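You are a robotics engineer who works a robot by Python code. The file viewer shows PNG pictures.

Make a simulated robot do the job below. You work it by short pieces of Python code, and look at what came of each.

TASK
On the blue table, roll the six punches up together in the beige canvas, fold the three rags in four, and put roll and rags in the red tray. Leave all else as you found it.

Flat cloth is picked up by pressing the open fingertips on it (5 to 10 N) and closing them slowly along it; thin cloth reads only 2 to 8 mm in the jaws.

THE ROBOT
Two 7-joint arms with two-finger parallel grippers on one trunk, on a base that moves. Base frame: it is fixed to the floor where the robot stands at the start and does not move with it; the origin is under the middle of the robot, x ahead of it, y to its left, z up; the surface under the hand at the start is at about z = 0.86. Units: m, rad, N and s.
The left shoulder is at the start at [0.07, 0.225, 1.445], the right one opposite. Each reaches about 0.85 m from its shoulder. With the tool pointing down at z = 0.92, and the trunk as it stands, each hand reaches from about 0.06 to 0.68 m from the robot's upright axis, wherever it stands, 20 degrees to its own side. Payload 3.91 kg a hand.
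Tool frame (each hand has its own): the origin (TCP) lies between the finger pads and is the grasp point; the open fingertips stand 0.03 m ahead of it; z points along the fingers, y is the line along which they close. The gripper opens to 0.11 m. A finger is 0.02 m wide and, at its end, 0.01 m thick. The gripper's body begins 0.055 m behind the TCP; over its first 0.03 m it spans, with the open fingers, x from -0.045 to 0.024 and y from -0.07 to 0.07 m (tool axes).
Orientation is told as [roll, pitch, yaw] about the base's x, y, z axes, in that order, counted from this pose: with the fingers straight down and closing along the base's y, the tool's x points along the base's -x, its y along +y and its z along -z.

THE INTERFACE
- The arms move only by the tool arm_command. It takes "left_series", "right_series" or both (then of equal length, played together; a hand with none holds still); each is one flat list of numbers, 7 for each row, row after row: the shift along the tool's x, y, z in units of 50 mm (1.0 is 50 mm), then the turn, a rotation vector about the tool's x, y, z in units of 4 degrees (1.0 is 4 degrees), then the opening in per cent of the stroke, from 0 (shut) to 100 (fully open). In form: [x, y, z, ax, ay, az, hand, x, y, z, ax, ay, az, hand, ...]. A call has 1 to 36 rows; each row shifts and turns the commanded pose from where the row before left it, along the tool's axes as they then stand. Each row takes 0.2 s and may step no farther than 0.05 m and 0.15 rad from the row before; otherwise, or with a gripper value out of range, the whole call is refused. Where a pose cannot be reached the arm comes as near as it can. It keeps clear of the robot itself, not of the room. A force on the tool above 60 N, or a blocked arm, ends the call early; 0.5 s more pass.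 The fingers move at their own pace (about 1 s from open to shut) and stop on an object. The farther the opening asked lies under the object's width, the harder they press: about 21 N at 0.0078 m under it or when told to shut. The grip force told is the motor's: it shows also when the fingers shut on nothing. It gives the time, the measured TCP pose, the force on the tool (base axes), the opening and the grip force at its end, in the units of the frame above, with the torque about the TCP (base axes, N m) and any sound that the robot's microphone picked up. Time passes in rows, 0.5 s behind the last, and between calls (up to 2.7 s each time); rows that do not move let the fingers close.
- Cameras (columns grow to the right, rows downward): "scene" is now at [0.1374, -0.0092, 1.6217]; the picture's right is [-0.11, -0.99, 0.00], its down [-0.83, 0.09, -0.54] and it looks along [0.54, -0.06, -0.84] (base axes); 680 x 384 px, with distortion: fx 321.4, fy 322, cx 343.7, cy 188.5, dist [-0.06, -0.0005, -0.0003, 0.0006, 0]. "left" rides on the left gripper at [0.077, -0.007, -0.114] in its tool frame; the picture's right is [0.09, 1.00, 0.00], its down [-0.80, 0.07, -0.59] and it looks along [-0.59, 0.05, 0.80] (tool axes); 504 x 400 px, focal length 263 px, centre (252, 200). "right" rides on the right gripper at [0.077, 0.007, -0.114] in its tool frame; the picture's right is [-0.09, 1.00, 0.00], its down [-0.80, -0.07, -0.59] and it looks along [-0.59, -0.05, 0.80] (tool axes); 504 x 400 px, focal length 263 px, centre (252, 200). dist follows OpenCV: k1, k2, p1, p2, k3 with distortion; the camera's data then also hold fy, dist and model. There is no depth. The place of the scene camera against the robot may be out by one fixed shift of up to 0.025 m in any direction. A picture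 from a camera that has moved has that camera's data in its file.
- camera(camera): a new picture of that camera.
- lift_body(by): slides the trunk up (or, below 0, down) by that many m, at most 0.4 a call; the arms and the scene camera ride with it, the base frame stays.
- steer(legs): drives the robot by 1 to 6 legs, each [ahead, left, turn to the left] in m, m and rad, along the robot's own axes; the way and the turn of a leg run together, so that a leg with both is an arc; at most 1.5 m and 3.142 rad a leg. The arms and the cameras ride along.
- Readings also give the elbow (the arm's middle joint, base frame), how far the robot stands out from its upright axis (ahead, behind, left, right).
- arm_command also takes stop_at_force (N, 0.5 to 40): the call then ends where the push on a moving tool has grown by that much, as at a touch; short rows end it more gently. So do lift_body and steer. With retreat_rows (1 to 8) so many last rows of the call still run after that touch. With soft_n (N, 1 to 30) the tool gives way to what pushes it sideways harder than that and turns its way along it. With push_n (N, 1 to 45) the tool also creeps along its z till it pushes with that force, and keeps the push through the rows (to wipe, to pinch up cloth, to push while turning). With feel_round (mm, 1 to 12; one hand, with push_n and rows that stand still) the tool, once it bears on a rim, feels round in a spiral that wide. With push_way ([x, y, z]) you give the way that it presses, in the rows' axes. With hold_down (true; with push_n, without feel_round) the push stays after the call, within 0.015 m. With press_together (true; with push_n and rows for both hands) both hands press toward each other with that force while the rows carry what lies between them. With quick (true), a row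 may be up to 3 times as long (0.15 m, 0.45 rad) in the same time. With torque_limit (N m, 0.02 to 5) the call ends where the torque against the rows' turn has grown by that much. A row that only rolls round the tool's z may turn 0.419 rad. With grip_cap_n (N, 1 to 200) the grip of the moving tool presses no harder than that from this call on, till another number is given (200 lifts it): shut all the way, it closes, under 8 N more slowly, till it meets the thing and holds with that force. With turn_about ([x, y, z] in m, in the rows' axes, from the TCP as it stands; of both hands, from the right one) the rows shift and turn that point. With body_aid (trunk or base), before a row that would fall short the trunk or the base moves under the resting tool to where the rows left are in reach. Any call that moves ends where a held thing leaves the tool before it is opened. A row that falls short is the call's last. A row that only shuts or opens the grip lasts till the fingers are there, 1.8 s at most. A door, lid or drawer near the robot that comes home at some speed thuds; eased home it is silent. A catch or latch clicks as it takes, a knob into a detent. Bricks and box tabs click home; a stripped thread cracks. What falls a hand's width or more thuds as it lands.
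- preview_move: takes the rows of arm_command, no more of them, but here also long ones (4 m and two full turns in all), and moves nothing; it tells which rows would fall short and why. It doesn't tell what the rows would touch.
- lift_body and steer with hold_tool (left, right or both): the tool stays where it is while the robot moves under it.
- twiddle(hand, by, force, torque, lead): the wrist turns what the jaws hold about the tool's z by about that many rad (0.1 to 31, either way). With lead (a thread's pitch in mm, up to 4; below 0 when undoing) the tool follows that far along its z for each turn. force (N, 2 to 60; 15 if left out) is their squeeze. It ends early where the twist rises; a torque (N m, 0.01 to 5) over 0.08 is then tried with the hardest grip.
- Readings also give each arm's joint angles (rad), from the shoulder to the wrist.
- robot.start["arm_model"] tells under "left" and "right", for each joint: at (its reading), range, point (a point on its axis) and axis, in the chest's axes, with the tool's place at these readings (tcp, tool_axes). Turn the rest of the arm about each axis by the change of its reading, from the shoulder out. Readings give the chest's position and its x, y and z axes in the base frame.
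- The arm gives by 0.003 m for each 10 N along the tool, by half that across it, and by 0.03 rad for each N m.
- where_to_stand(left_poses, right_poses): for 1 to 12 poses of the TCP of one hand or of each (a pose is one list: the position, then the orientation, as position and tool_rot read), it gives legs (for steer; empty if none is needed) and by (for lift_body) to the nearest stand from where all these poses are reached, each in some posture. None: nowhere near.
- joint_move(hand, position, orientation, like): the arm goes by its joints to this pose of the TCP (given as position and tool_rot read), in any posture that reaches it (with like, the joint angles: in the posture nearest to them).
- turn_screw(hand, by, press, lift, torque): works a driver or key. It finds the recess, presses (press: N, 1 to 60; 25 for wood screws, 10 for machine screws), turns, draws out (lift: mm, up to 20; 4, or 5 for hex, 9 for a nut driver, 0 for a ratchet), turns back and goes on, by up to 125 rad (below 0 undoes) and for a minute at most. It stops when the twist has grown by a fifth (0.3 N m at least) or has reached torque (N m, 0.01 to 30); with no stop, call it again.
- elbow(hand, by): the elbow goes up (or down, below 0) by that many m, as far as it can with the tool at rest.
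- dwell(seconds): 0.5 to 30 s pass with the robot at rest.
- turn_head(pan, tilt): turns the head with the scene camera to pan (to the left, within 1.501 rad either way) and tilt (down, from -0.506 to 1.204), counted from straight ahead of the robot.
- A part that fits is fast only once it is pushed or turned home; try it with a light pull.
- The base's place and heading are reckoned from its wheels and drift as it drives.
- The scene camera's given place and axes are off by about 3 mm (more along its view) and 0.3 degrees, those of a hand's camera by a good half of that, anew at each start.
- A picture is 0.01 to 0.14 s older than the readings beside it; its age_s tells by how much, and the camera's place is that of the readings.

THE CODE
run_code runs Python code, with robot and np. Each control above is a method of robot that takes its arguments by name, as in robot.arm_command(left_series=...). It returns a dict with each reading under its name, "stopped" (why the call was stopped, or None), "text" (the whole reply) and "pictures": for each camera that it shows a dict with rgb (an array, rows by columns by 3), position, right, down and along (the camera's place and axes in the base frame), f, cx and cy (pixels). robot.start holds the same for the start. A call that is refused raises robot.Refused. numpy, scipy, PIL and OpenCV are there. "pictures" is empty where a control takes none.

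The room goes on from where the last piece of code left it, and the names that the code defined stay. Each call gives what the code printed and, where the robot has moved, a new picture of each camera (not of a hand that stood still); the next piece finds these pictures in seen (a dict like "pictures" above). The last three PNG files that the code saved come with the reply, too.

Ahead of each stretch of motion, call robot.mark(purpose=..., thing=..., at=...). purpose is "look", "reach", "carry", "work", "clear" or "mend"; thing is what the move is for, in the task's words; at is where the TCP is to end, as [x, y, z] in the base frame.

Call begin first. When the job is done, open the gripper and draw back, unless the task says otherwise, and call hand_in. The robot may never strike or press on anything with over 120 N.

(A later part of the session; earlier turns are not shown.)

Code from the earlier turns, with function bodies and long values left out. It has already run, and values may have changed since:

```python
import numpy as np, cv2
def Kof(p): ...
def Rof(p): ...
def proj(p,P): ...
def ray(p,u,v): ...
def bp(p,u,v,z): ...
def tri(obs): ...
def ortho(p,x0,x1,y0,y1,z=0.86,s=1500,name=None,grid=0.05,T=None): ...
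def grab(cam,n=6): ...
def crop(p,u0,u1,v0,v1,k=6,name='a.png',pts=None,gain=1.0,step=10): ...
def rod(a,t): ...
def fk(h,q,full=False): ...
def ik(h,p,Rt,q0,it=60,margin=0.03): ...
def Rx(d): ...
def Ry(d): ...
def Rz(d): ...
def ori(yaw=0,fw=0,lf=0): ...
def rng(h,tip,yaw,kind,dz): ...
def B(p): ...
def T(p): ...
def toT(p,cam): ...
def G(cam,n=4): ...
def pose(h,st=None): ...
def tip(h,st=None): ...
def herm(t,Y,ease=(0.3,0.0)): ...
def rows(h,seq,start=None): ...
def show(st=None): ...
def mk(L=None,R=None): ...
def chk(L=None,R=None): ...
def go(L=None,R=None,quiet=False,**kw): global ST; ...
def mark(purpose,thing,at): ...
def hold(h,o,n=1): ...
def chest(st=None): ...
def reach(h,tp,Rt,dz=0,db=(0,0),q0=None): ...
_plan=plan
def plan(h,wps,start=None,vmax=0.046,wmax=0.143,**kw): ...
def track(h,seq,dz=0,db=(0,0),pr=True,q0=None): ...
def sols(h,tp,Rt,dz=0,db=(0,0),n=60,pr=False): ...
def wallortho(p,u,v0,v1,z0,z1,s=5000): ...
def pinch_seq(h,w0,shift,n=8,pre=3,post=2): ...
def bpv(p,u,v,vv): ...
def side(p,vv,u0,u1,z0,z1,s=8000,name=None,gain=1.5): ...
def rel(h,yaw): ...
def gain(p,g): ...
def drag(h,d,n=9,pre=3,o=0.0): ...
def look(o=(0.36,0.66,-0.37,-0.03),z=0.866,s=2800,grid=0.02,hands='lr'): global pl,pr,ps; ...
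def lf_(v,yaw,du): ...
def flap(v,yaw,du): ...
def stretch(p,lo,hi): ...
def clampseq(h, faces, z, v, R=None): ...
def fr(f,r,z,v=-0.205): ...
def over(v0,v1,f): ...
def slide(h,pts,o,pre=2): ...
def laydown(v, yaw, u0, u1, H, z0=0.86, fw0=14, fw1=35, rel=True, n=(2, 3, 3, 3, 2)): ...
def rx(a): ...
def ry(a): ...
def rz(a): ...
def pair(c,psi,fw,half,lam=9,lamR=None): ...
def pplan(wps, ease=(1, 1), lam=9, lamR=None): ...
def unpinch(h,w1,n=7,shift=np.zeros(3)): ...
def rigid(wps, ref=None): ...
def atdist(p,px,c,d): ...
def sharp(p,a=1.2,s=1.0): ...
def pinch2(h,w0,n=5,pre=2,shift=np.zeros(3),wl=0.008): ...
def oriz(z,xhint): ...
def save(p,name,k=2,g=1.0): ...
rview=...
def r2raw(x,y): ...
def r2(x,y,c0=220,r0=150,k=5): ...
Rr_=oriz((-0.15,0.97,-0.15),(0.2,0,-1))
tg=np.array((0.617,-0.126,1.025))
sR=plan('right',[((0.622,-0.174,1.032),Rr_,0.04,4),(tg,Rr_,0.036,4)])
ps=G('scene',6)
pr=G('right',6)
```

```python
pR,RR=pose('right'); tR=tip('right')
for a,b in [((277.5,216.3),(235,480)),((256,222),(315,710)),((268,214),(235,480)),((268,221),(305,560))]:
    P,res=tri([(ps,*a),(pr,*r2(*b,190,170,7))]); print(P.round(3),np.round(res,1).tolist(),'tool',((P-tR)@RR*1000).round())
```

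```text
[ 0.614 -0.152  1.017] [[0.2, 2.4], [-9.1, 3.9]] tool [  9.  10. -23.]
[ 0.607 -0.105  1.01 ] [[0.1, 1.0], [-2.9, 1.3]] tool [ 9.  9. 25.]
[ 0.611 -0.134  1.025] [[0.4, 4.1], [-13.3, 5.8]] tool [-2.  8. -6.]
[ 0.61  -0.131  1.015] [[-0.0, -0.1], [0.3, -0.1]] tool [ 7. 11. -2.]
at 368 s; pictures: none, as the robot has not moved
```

```python
tg=tR+RR@np.array((0.0,0.006,0.006))
sR=plan('right',[(tg,RR,0.022,2),(tg,RR,0.0,3)]); sR+= [sR[-1]]*2
mark('reach','second corner of the yellow rag',tg)
go(None,sR)
ps=G('scene',6); pr=G('right',6)
crop(ps,225,305,180,260,k=12,name='s.png',gain=1.5)
rview(pr,g=2.2,c=(190,310),r=(170,320),k=7)
```

```text
left tip [ 0.5907 -0.0843  1.2349] z [ 0.006 -0.735 -0.678] x [-0.247 -0.658  0.711] open 0.002 gf 14.7 F [-2.  -1.5 -1.8] q [ 0.77  1.23 -0.58  1.88 -1.39  0.53 -2.75]
right tip [ 0.6113 -0.1221  1.0234] z [-0.152  0.977 -0.149] x [ 0.214 -0.114 -0.97 ] open 0.002 gf 17.7 F [ 2.3 -1.3  2.2] q [ 0.66  0.04 -0.81  0.7  -1.17  0.46 -0.34]
t 370.6 stopped None chest [ 0.158 -0.286  1.444] {'left_mean force': [-1.48, -2.11, -1.79], 'right_mean force': [2.38, -0.55, 2.36], "right joints allow a turn about the tool's z of": [3.84, -4.538], 'stops so far': 2}
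at 371 s; pictures: scene, right, s.png, r.png
```

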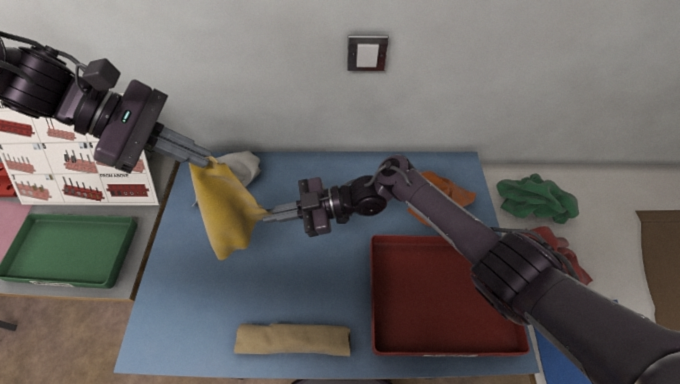

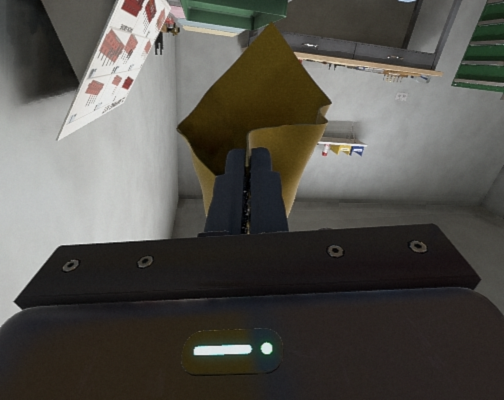

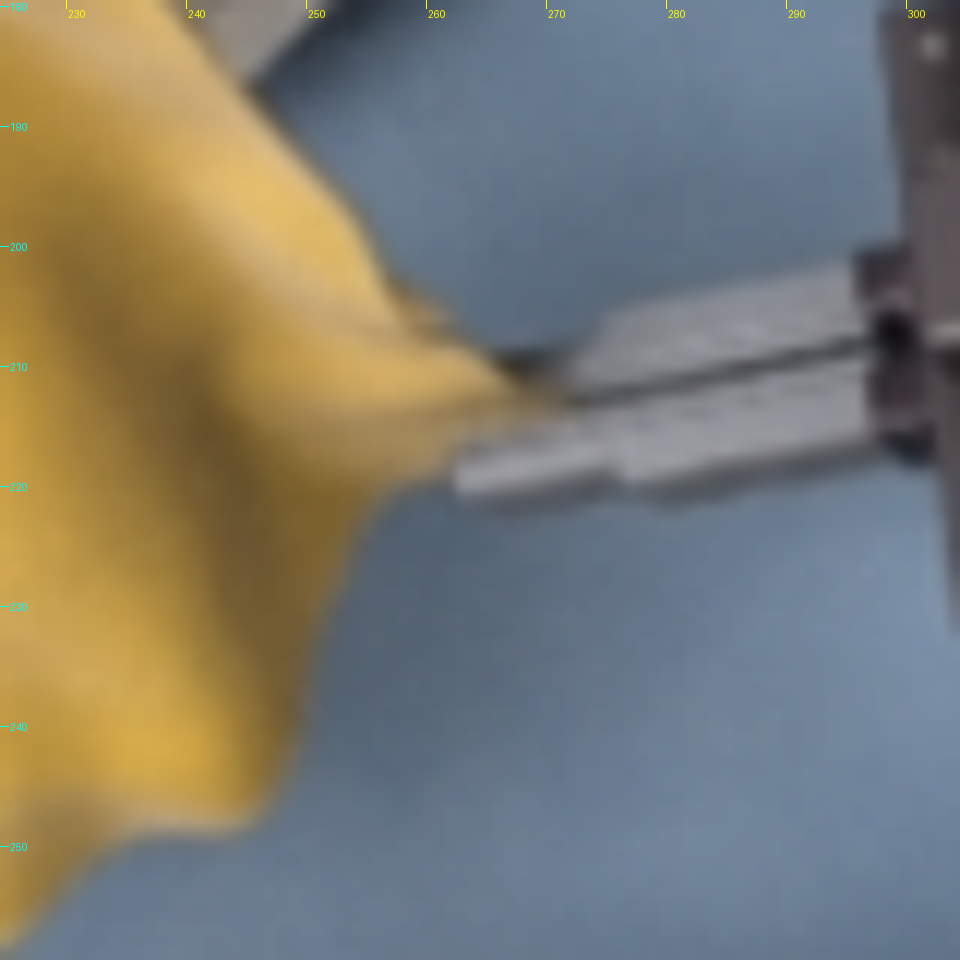

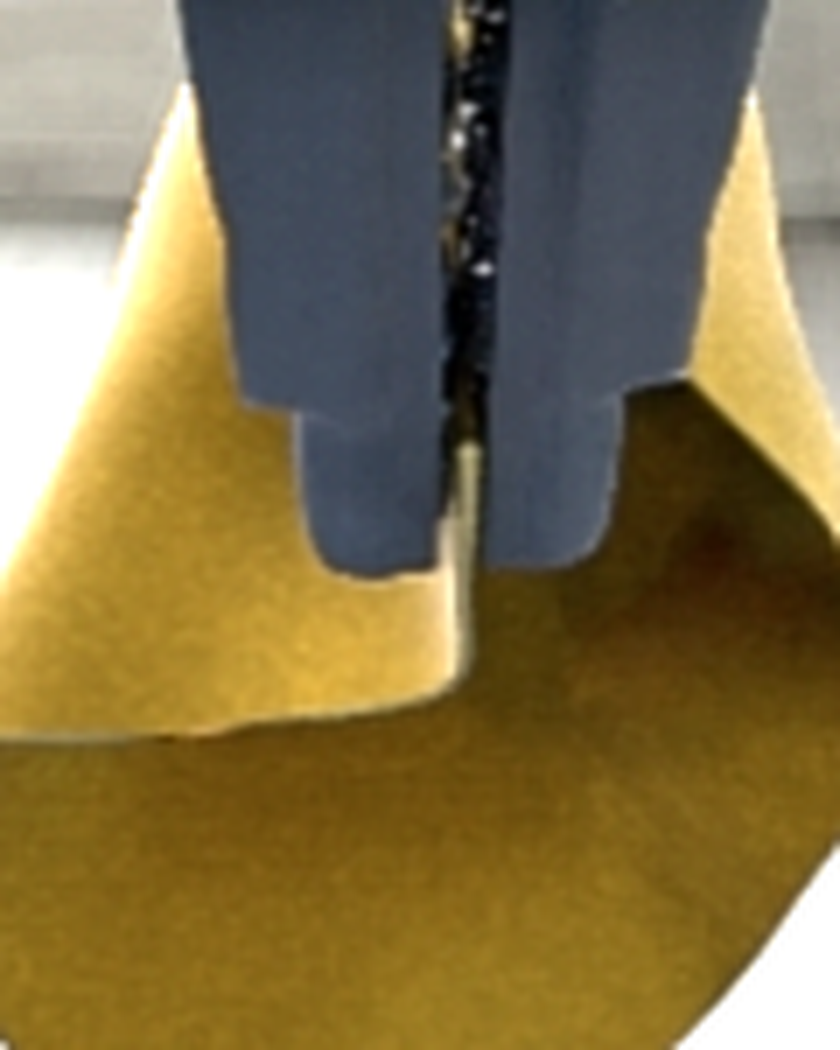

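```python
Lw=[((0.585,-0.075,1.215),ori(-222,25,-25),0.0,9),((0.57,-0.075,1.175),ori(-155,22,-8),0.0,9),((0.555,-0.078,1.135),ori(-90,22,0),0.0,9)]
Rw=[((0.58,-0.185,1.065),oriz((0.05,0.85,-0.52),(0.1,-0.5,-0.85)),0.0,9),((0.56,-0.255,1.115),ori(90,18,28),0.0,9),((0.555,-0.290,1.135),ori(90,22,3),0.0,9)]
sL=plan('left',Lw); sR=plan('right',Rw); print(len(sL),len(sR))
a=track('left',sL); b=track('right',sR)
def tp(s): return np.array([p+0.03*R_[:,2] for p,R_,o in s])
n=min(len(sL),len(sR)); print(np.linalg.norm(tp(sL)[:n]-tp(sR)[:n],axis=1).round(3))
print(chk(sL,sR)['text'][-200:] if len(sL)==len(sR) else '')
```

```text
27 27
left min J6 -0.49 max err 0.3 last [ 1.38  1.11 -1.49  2.37 -1.44 -0.49  1.22  0.07]
right min J6 -0.81 max err 0.3 last [ 1.65  0.28 -1.75  2.09 -1.44 -0.4   1.82  0.  ]
[0.212 0.208 0.204 0.2   0.197 0.193 0.191 0.188 0.186 0.184 0.182 0.181 0.181 0.181 0.183 0.185 0.187 0.19  0.192 0.195 0.198 0.2   0.203 0.206 0.208 0.21  0.212]
left 27 rows; max step 0.006 m 0.133 rad
right 27 rows; max step 0.011 m 0.069 rad
every row is in reach
every row is in reach
at 371 s; pictures: scene
```

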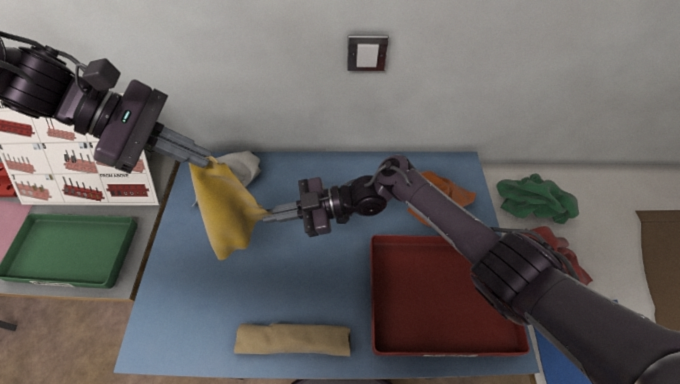

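```python
mark('work','spread the yellow rag between both hands',(0.555,-0.185,1.135))
go(sL,sR)
ps=G('scene',6); pl=G('left',4); pr=G('right',4)
crop(ps,190,400,140,320,k=5,name='s.png',gain=1.4)
```

```text
left tip [ 0.555  -0.0778  1.135 ] z [ 0.376  0.003 -0.926] x [-0.004  1.     0.002] open 0.002 gf 15.1 F [ 0.3  0.3 -2.3] q [ 1.58  1.11 -1.7   2.4  -1.37 -0.46  1.25]
right tip [ 0.5542 -0.2898  1.1349] z [ 0.373  0.045 -0.927] x [-0.006 -0.999 -0.051] open 0.002 gf 17.7 F [0.6 1.  0.8] q [ 1.65  0.28 -1.74  2.1  -1.46 -0.39  1.84]
t 377.3 stopped None chest [ 0.158 -0.287  1.442] {"left joints allow a turn about the tool's z of": [4.189, -1.745], "right joints allow a turn about the tool's z of": [1.047, -5.061], 'stops so far': 2}
at 378 s; pictures: scene, right, left, s.png
```

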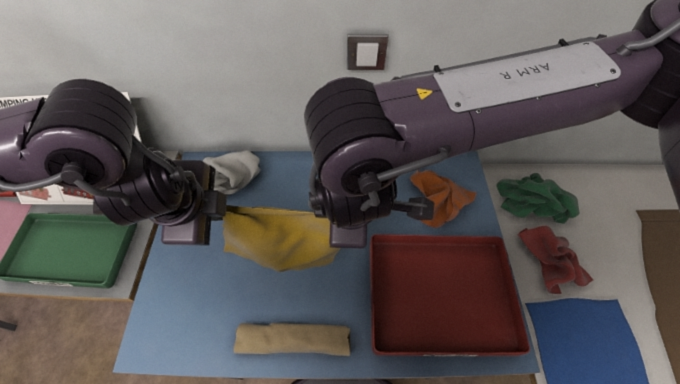

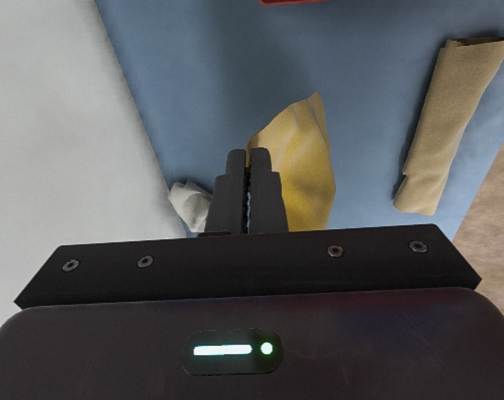

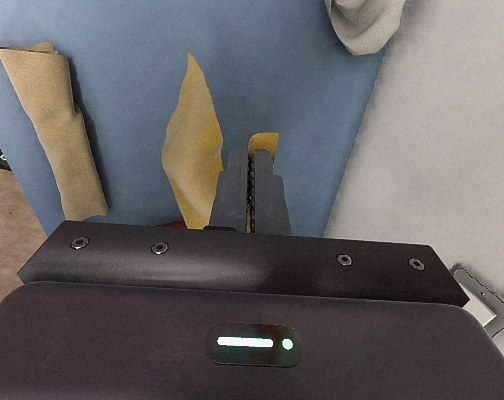

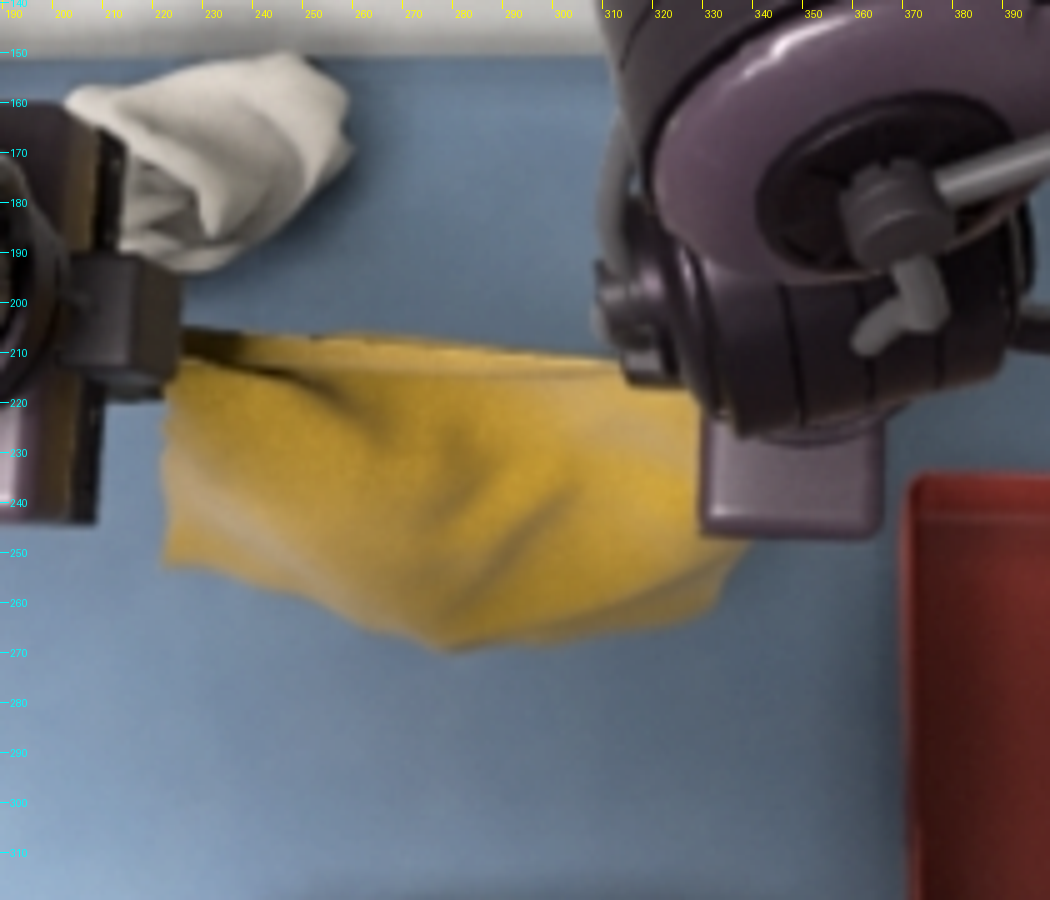

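```python
for obs in [[(ps,222,253),(pl,189,49)],[(ps,332,262),(pr,317,92)],[(ps,340,248),(pr,317,92)],[(ps,280,269),(pl,163,155)],[(ps,280,269),(pr,335,190)]]:
    P,res=tri(obs); print(P.round(3),np.round(res,1).tolist())
crop(pl,140,300,30,240,k=4,name='l.png',gain=1.3); crop(pr,210,360,70,240,k=5,name='r.png',gain=1.4)
```

```text
[ 0.548 -0.038  0.986] [[0.1, -0.3], [-0.7, -0.3]]
[ 0.553 -0.265  0.93 ] [[-0.3, -0.5], [0.9, -0.7]]
[ 0.543 -0.288  1.015] [[1.8, 2.5], [-5.5, 4.6]]
[ 0.519 -0.157  0.963] [[-0.7, 1.6], [3.0, 1.0]]
[ 0.515 -0.163  0.986] [[-0.1, -0.3], [0.5, -0.2]]
at 378 s; pictures: l.png, r.png
```

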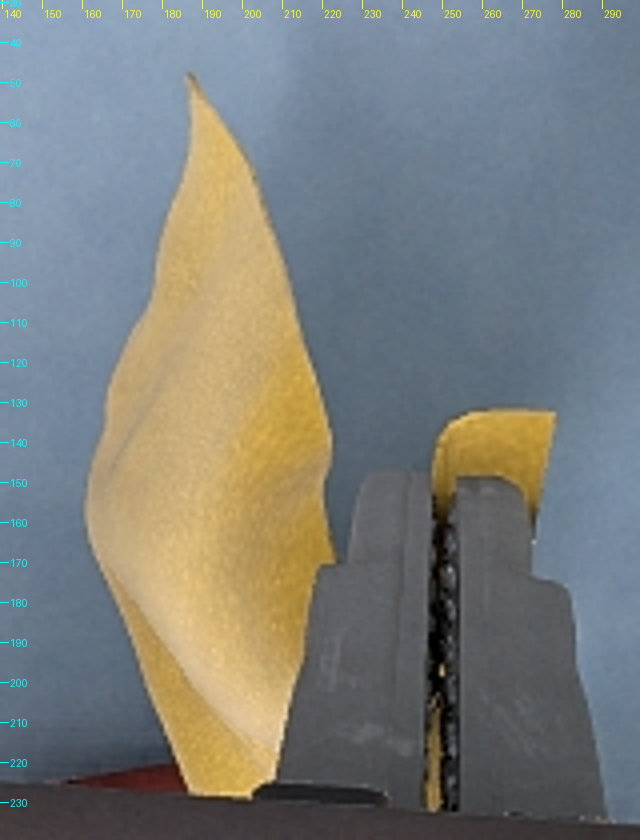

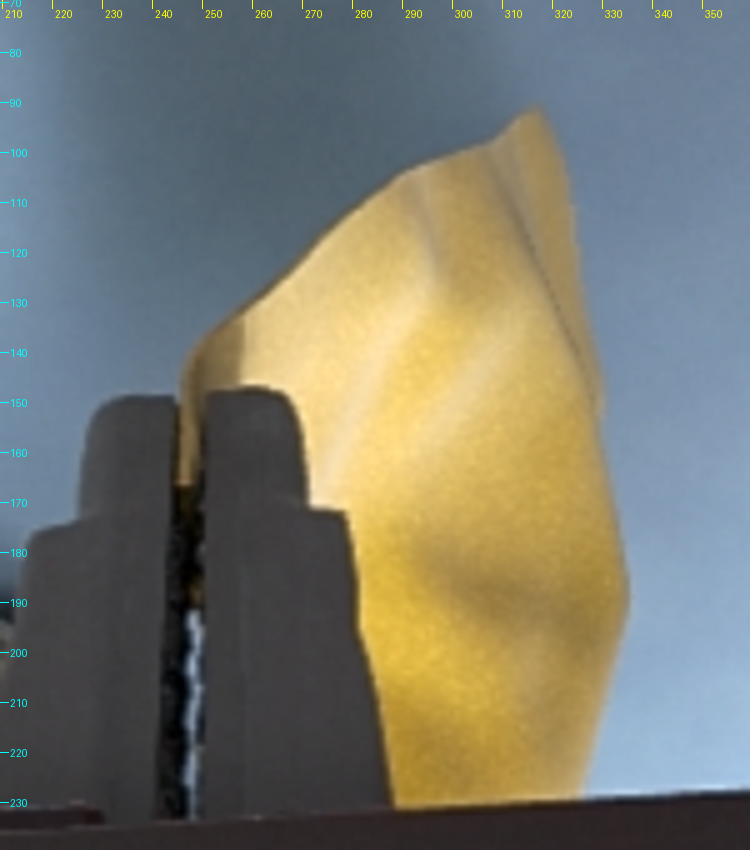

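```python
for d in (0.16,0.2,0.22,0.24):
    P=atdist(pl,(187,48),tip('left'),d); Q=atdist(pr,(317,91),tip('right'),d); print(d,P,proj(ps,P).round(),proj(pr,P).round(),'|',Q,proj(ps,Q).round(),proj(pl,Q).round(),np.linalg.norm(P-Q).round(3))
crop(ps,205,355,195,285,k=8,name='s.png',gain=1.5)
```

```text
0.16 [ 0.548 -0.038  0.98 ] [223. 254.] [308. 246.] | [ 0.546 -0.28   0.975] [338. 257.] [194. 232.] 0.242
0.2 [ 0.556 -0.044  0.938] [232. 258.] [309. 225.] | [ 0.553 -0.268  0.936] [333. 260.] [193. 209.] 0.224
0.22 [ 0.56  -0.046  0.917] [236. 260.] [310. 216.] | [ 0.556 -0.261  0.917] [330. 262.] [192. 198.] 0.215
0.24 [ 0.564 -0.049  0.897] [240. 261.] [310. 207.] | [ 0.56  -0.255  0.897] [328. 264.] [192. 188.] 0.206
at 378 s; pictures: s.png
```

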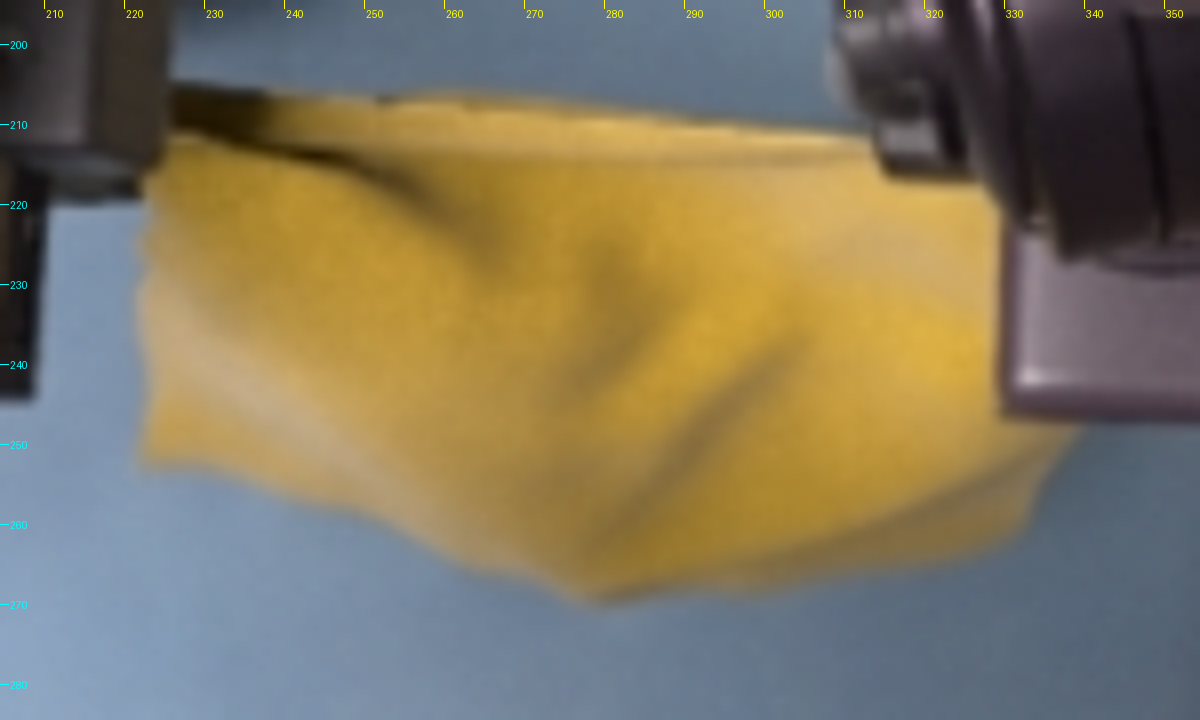

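```python
sL=plan('left',[((0.54,-0.072,1.13),ori(-90,12,38),0.0,7)]); sR=plan('right',[((0.54,-0.290,1.135),ori(90,14,16),0.0,7)])
a=track('left',sL); b=track('right',sR); print(len(sL),len(sR)); t=chk(sL,sR)['text']; print(t[-60:])
if 'short' not in t and a[:,5].min()>-1.6:
    mark('work','spread the yellow rag between both hands',(0.54,-0.072,1.13))
    go(sL,sR)
    ps=G('scene',6); pl=G('left',4); pr=G('right',4)
    crop(ps,190,400,140,320,k=5,name='s.png',gain=1.4)
```

```text
left min J6 -0.43 max err 0.0 last [ 2.04  0.07 -2.32  2.11 -1.44  0.05  1.76  0.  ]
right min J6 -0.39 max err 0.3 last [ 1.56  0.56 -1.67  2.18 -1.22 -0.33  1.6   0.28]
7 7
left 7 rows; max step 0.003 m 0.108 rad
right 7 rows; max step 0.002 m 0.042 rad
every row is in reach
every row is in reach
left tip [ 0.5398 -0.0776  1.131 ] z [ 0.207  0.601 -0.772] x [-0.006  0.79   0.613] open 0.002 gf 15.2 F [ 3.2 -5.  -0.6] q [ 2.03  0.07 -2.31  2.11 -1.44  0.05  1.78]
right tip [ 0.5402 -0.2902  1.1356] z [ 0.249  0.276 -0.928] x [ 0.003 -0.959 -0.284] open 0.002 gf 17.4 F [1.3 6.1 0.6] q [ 1.64  0.54 -1.76  2.2  -1.14 -0.32  1.64]
t 380.2 stopped None chest [ 0.158 -0.29   1.444] {"left joints allow a turn about the tool's z of": [4.887, -1.222], "right joints allow a turn about the tool's z of": [1.396, -2.793], 'stops so far': 2}
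at 381 s; pictures: scene, right, left, s.png
```

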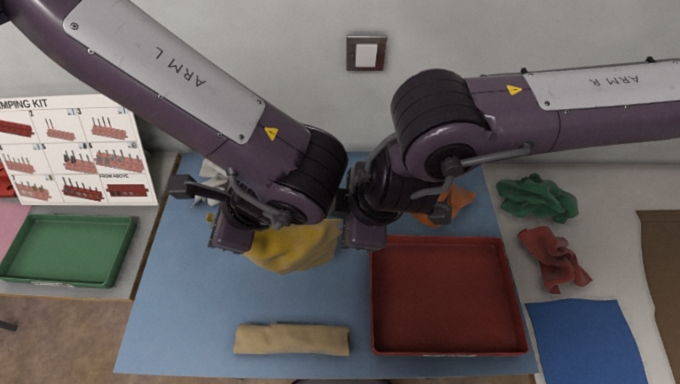

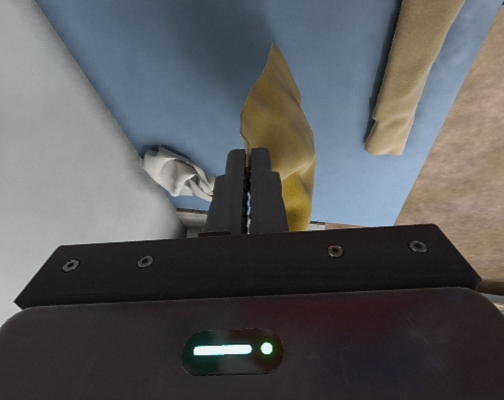

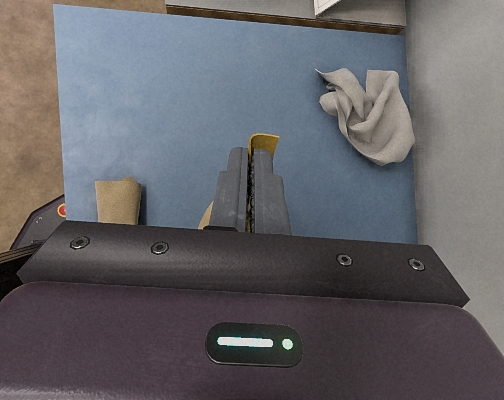

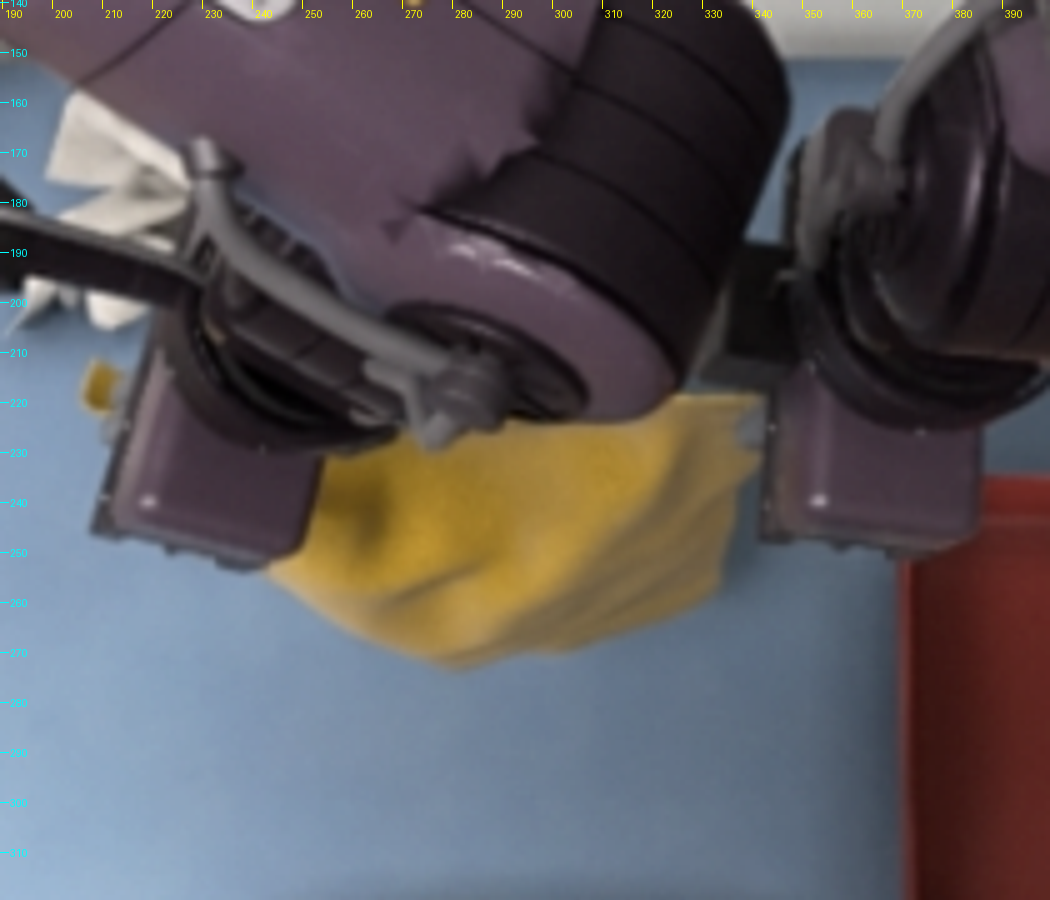

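```python
RH=oriz((0.15,-0.92,-0.36),(0,0,1))
RF=oriz((0.42,-0.42,-0.80),(0.707,0.707,0))
Lw=[((0.58,-0.092,1.135),ori(-120,22,-5),0.0,7),((0.63,-0.095,1.14),oriz((0.4,-0.6,-0.69),(0.75,-0.1,0.6)),0.0,8),((0.685,-0.092,1.14),RH,0.0,8)]
Rw=[((0.58,-0.294,1.13),ori(90,16,8),0.0,7),((0.63,-0.298,1.125),ori(90,18,3),0.0,8),((0.685,-0.300,1.12),ori(90,20,0),0.0,8)]
sL=plan('left',Lw); sR=plan('right',Rw); print(len(sL),len(sR))
a=track('left',sL); b=track('right',sR)
print(chk(sL,sR)['text'][-100:] if len(sL)==len(sR) else '')
Lw2=Lw+[((0.50,-0.092,0.99),RH,0.0,10),((0.595,-0.088,0.875),RF,0.0,10)]
for fw in (0,-10,-20):
    Rw2=Rw+[((0.50,-0.30,0.97),ori(90,10,0),0.0,10),((0.59,-0.30,0.875),ori(90,fw,0),0.0,10)]
    _=track('right',plan('right',Rw2))
_=track('left',plan('left',Lw2))
```

```text
26 23
left min J6 -0.35 max err 0.2 last [ 1.68  1.04 -2.43  1.47  0.31  0.92 -1.87  0.02]
right min J6 -0.31 max err 0.1 last [ 1.69  0.24 -1.86  1.61 -1.23 -0.24  1.37  0.04]

right min J6 -0.48 max err 0.3 last [ 1.24  0.06 -2.1   1.18 -0.95 -0.11  1.17  0.01]
right min J6 -0.48 max err 0.3 last [ 1.22 -0.03 -2.1   0.94 -1.04  0.15  1.06  0.03]
right min J6 -0.48 max err 0.3 last [ 1.15 -0.23 -2.23  0.51 -1.15  0.51  0.88  0.12]
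left min J6 -0.35 max err 0.3 last [ 0.9   1.01 -1.93  1.62 -0.02 -0.13 -0.46  0.01]
at 381 s; pictures: none, as the robot has not moved
```

```python
def two(Lw,Rw,**kw):
    Lw=[list(w) for w in Lw]; Rw=[list(w) for w in Rw]
    for it in range(60):
        ok=True
        for h,W in (('left',Lw),('right',Rw)):
            seq=_plan(h,W,None,**kw); v=rows(h,seq,None)
            x=np.maximum(np.linalg.norm(v[:,:3],axis=1)*.05/0.046,np.radians(np.linalg.norm(v[:,3:6],axis=1)*4)/0.143)
            if x.max()>1:
                i=np.searchsorted(np.cumsum([w[3] for w in W]),x.argmax()+1); Lw[i][3]+=1; Rw[i][3]+=1; ok=False; break
        if ok: return _plan('left',Lw,None,**kw),_plan('right',Rw,None,**kw)
sL,sR=two(Lw,Rw); print(len(sL),np.linalg.norm(tp(sL)-tp(sR),axis=1).round(3))
t=chk(sL,sR)['text']; print(t[-50:])
if 'short' not in t:
    mark('work','untwist and carry the yellow rag',(0.685,-0.196,1.13))
    go(sL,sR)
    ps=G('scene',6); pl=G('left',4); pr=G('right',4)
    crop(ps,190,400,110,290,k=5,name='s.png',gain=1.4)
```

```text
26 [0.211 0.21  0.208 0.206 0.204 0.203 0.202 0.202 0.202 0.202 0.202 0.202 0.202 0.203 0.203 0.203 0.203 0.204 0.204 0.205 0.205 0.206 0.207 0.208 0.209 0.209]
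left 26 rows; max step 0.010 m 0.138 rad
right 26 rows; max step 0.008 m 0.025 rad
every row is in reach
every row is in reach
left tip [ 0.6845 -0.0887  1.1375] z [ 0.147 -0.922 -0.36 ] x [ 0.059 -0.355  0.933] open 0.002 gf 14.9 F [-2.6 -3.  -1.6] q [ 1.53  1.13 -2.15  1.5   0.    0.93 -2.08]
right tip [ 0.6852 -0.2994  1.1187] z [ 0.337 -0.002 -0.941] x [ 0.003 -1.     0.003] open 0.002 gf 17.5 F [-0.2  0.7  0.8] q [ 1.74  0.24 -1.92  1.65 -1.19 -0.2   1.4 ]
t 386.5 stopped None chest [ 0.159 -0.286  1.444] {"left joints allow a turn about the tool's z of": [1.222, -5.934], "right joints allow a turn about the tool's z of": [1.745, -4.712], 'stops so far': 2}
at 388 s; pictures: scene, right, left, s.png
```

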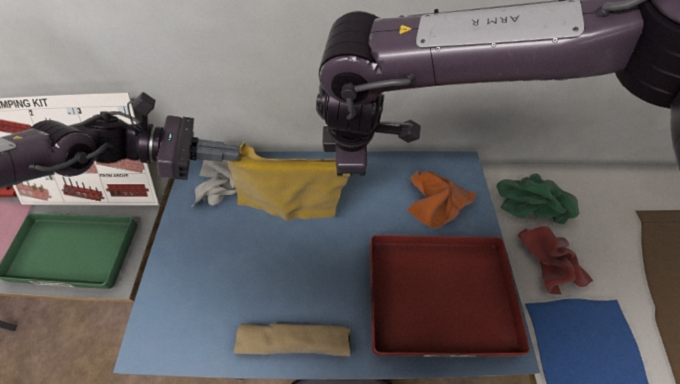

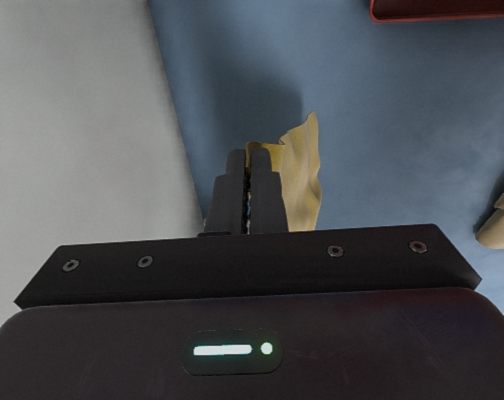

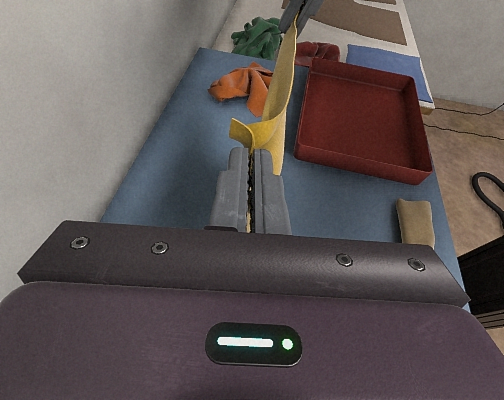

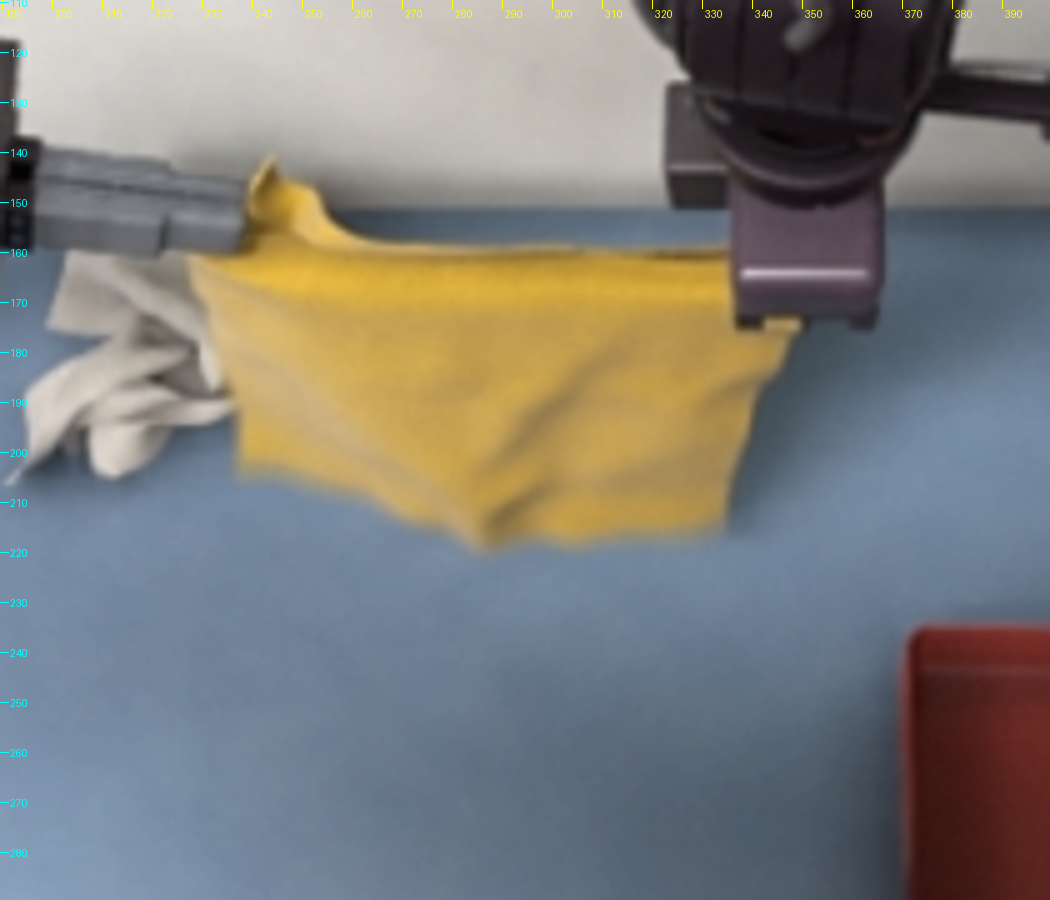

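```python
def atu(p,px,u):
    o=p['position']; a=bp(p,px[0],px[1],0.86)-o; return (o+a*(u-o[0])/a[0]).round(3)
for u in (0.67,0.685,0.70): print(u,atu(ps,(237,205),u),atu(ps,(335,216),u),atu(ps,(287,219),u))
for obs in [[(ps,335,216),(pr,313,112)],[(ps,335,216),(pl,279,175)],[(pr,313,112),(pl,279,175)],[(ps,244,141),(pl,232,118)]]:
    P,res=tri(obs); print(P.round(3),np.round(res,1).tolist())
crop(pl,205,325,0,200,k=5,name='l.png',gain=1.2); crop(pr,220,340,95,240,k=6,name='r.png',gain=1.4); crop(ps,215,285,130,180,k=14,name='s.png',gain=1.3)
```

```text
0.67 [ 0.67  -0.044  0.978] [ 0.67  -0.27   0.928] [ 0.67  -0.151  0.912]
0.685 [ 0.685 -0.034  0.953] [ 0.685 -0.269  0.901] [ 0.685 -0.145  0.884]
0.7 [ 0.7   -0.024  0.927] [ 0.7   -0.268  0.874] [ 0.7   -0.139  0.856]
[ 0.677 -0.267  0.92 ] [[-0.9, -0.8], [1.7, -2.1]]
[ 0.661 -0.264  0.926] [[-2.4, 3.7], [-3.8, -5.1]]
[ 0.666 -0.263  0.92 ] [[10.3, 1.9], [-7.1, -3.0]]
[ 0.702 -0.101  1.159] [[-0.3, 0.8], [-1.8, -2.1]]
at 388 s; pictures: l.png, r.png, s.png
```

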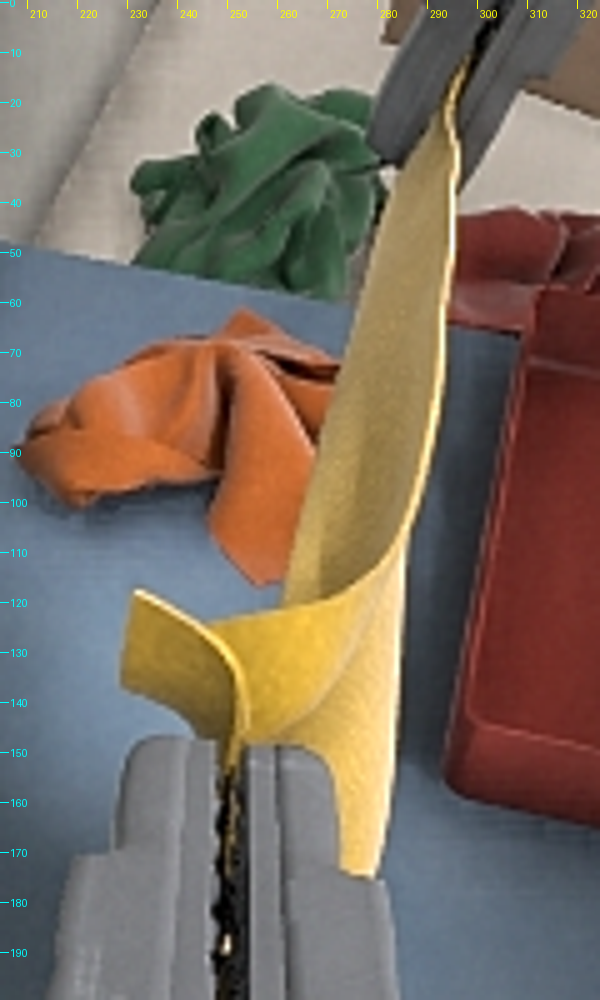

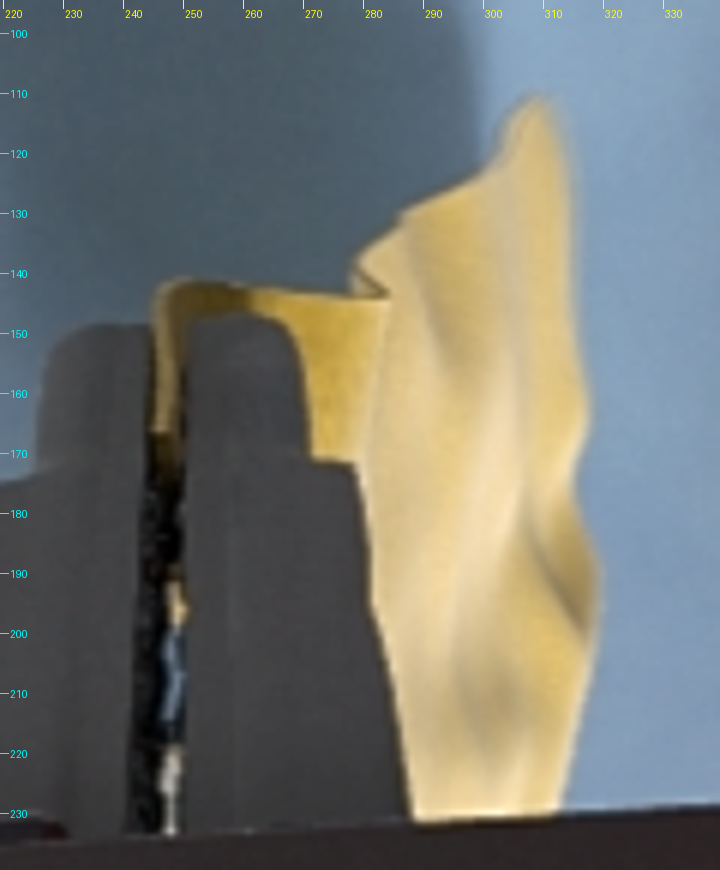

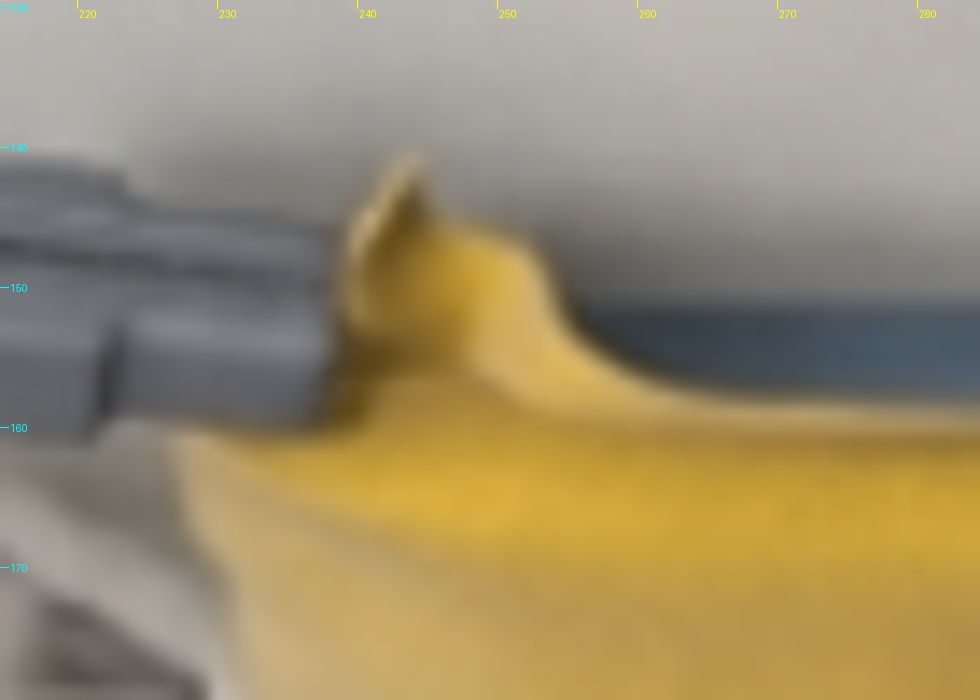

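```python
P_=[(0.675,1.085,3),(0.635,1.04,3),(0.57,0.995,4),(0.50,0.972,5)]
Lw=[((u,-0.091,z-0.012),RH,0.0,n) for u,z,n in P_]
Rw=[((u,-0.300,z),ori(90,f,0),0.0,n) for (u,z,n),f in zip(P_,(19,18,15,12))]
sL,sR=two(Lw,Rw); _=track('left',sL); _=track('right',sR)
t=chk(sL,sR)['text']; print(t[-50:])
if 'short' not in t:
    mark('work','lay the lower half of the yellow rag on the table',(0.50,-0.196,0.97))
    go(sL,sR)
    look((0.42,0.74,-0.36,0.02),z=0.862,s=2400)
```

```text
left min J6 0.81 max err 0.3 last [ 1.02  1.14 -2.25  1.53  0.37  0.81 -2.35  0.09]
right min J6 -0.50 max err 0.3 last [ 1.43  0.17 -2.09  1.88 -1.11 -0.5   1.68  0.08]
left 15 rows; max step 0.024 m 0.002 rad
right 15 rows; max step 0.022 m 0.015 rad
every row is in reach
every row is in reach
left tip [ 0.5    -0.0892  0.9612] z [ 0.15  -0.921 -0.36 ] x [ 0.062 -0.354  0.933] open 0.002 gf 14.5 F [-2.8 -4.7 -2.2] q [ 1.    1.15 -2.22  1.54  0.34  0.82 -2.37]
right tip [ 0.5    -0.3004  0.9724] z [ 0.209 -0.005 -0.978] x [ 0.    -1.     0.005] open 0.002 gf 17.7 F [-0.2  2.   0.2] q [ 1.43  0.17 -2.08  1.88 -1.12 -0.51  1.69]
t 392.6 stopped None chest [ 0.157 -0.286  1.444] {"left joints allow a turn about the tool's z of": [0.698, -6.283], "right joints allow a turn about the tool's z of": [1.571, -5.061], 'stops so far': 2}
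at 393 s; pictures: scene, right, left, o.png, l.png, r.png
```

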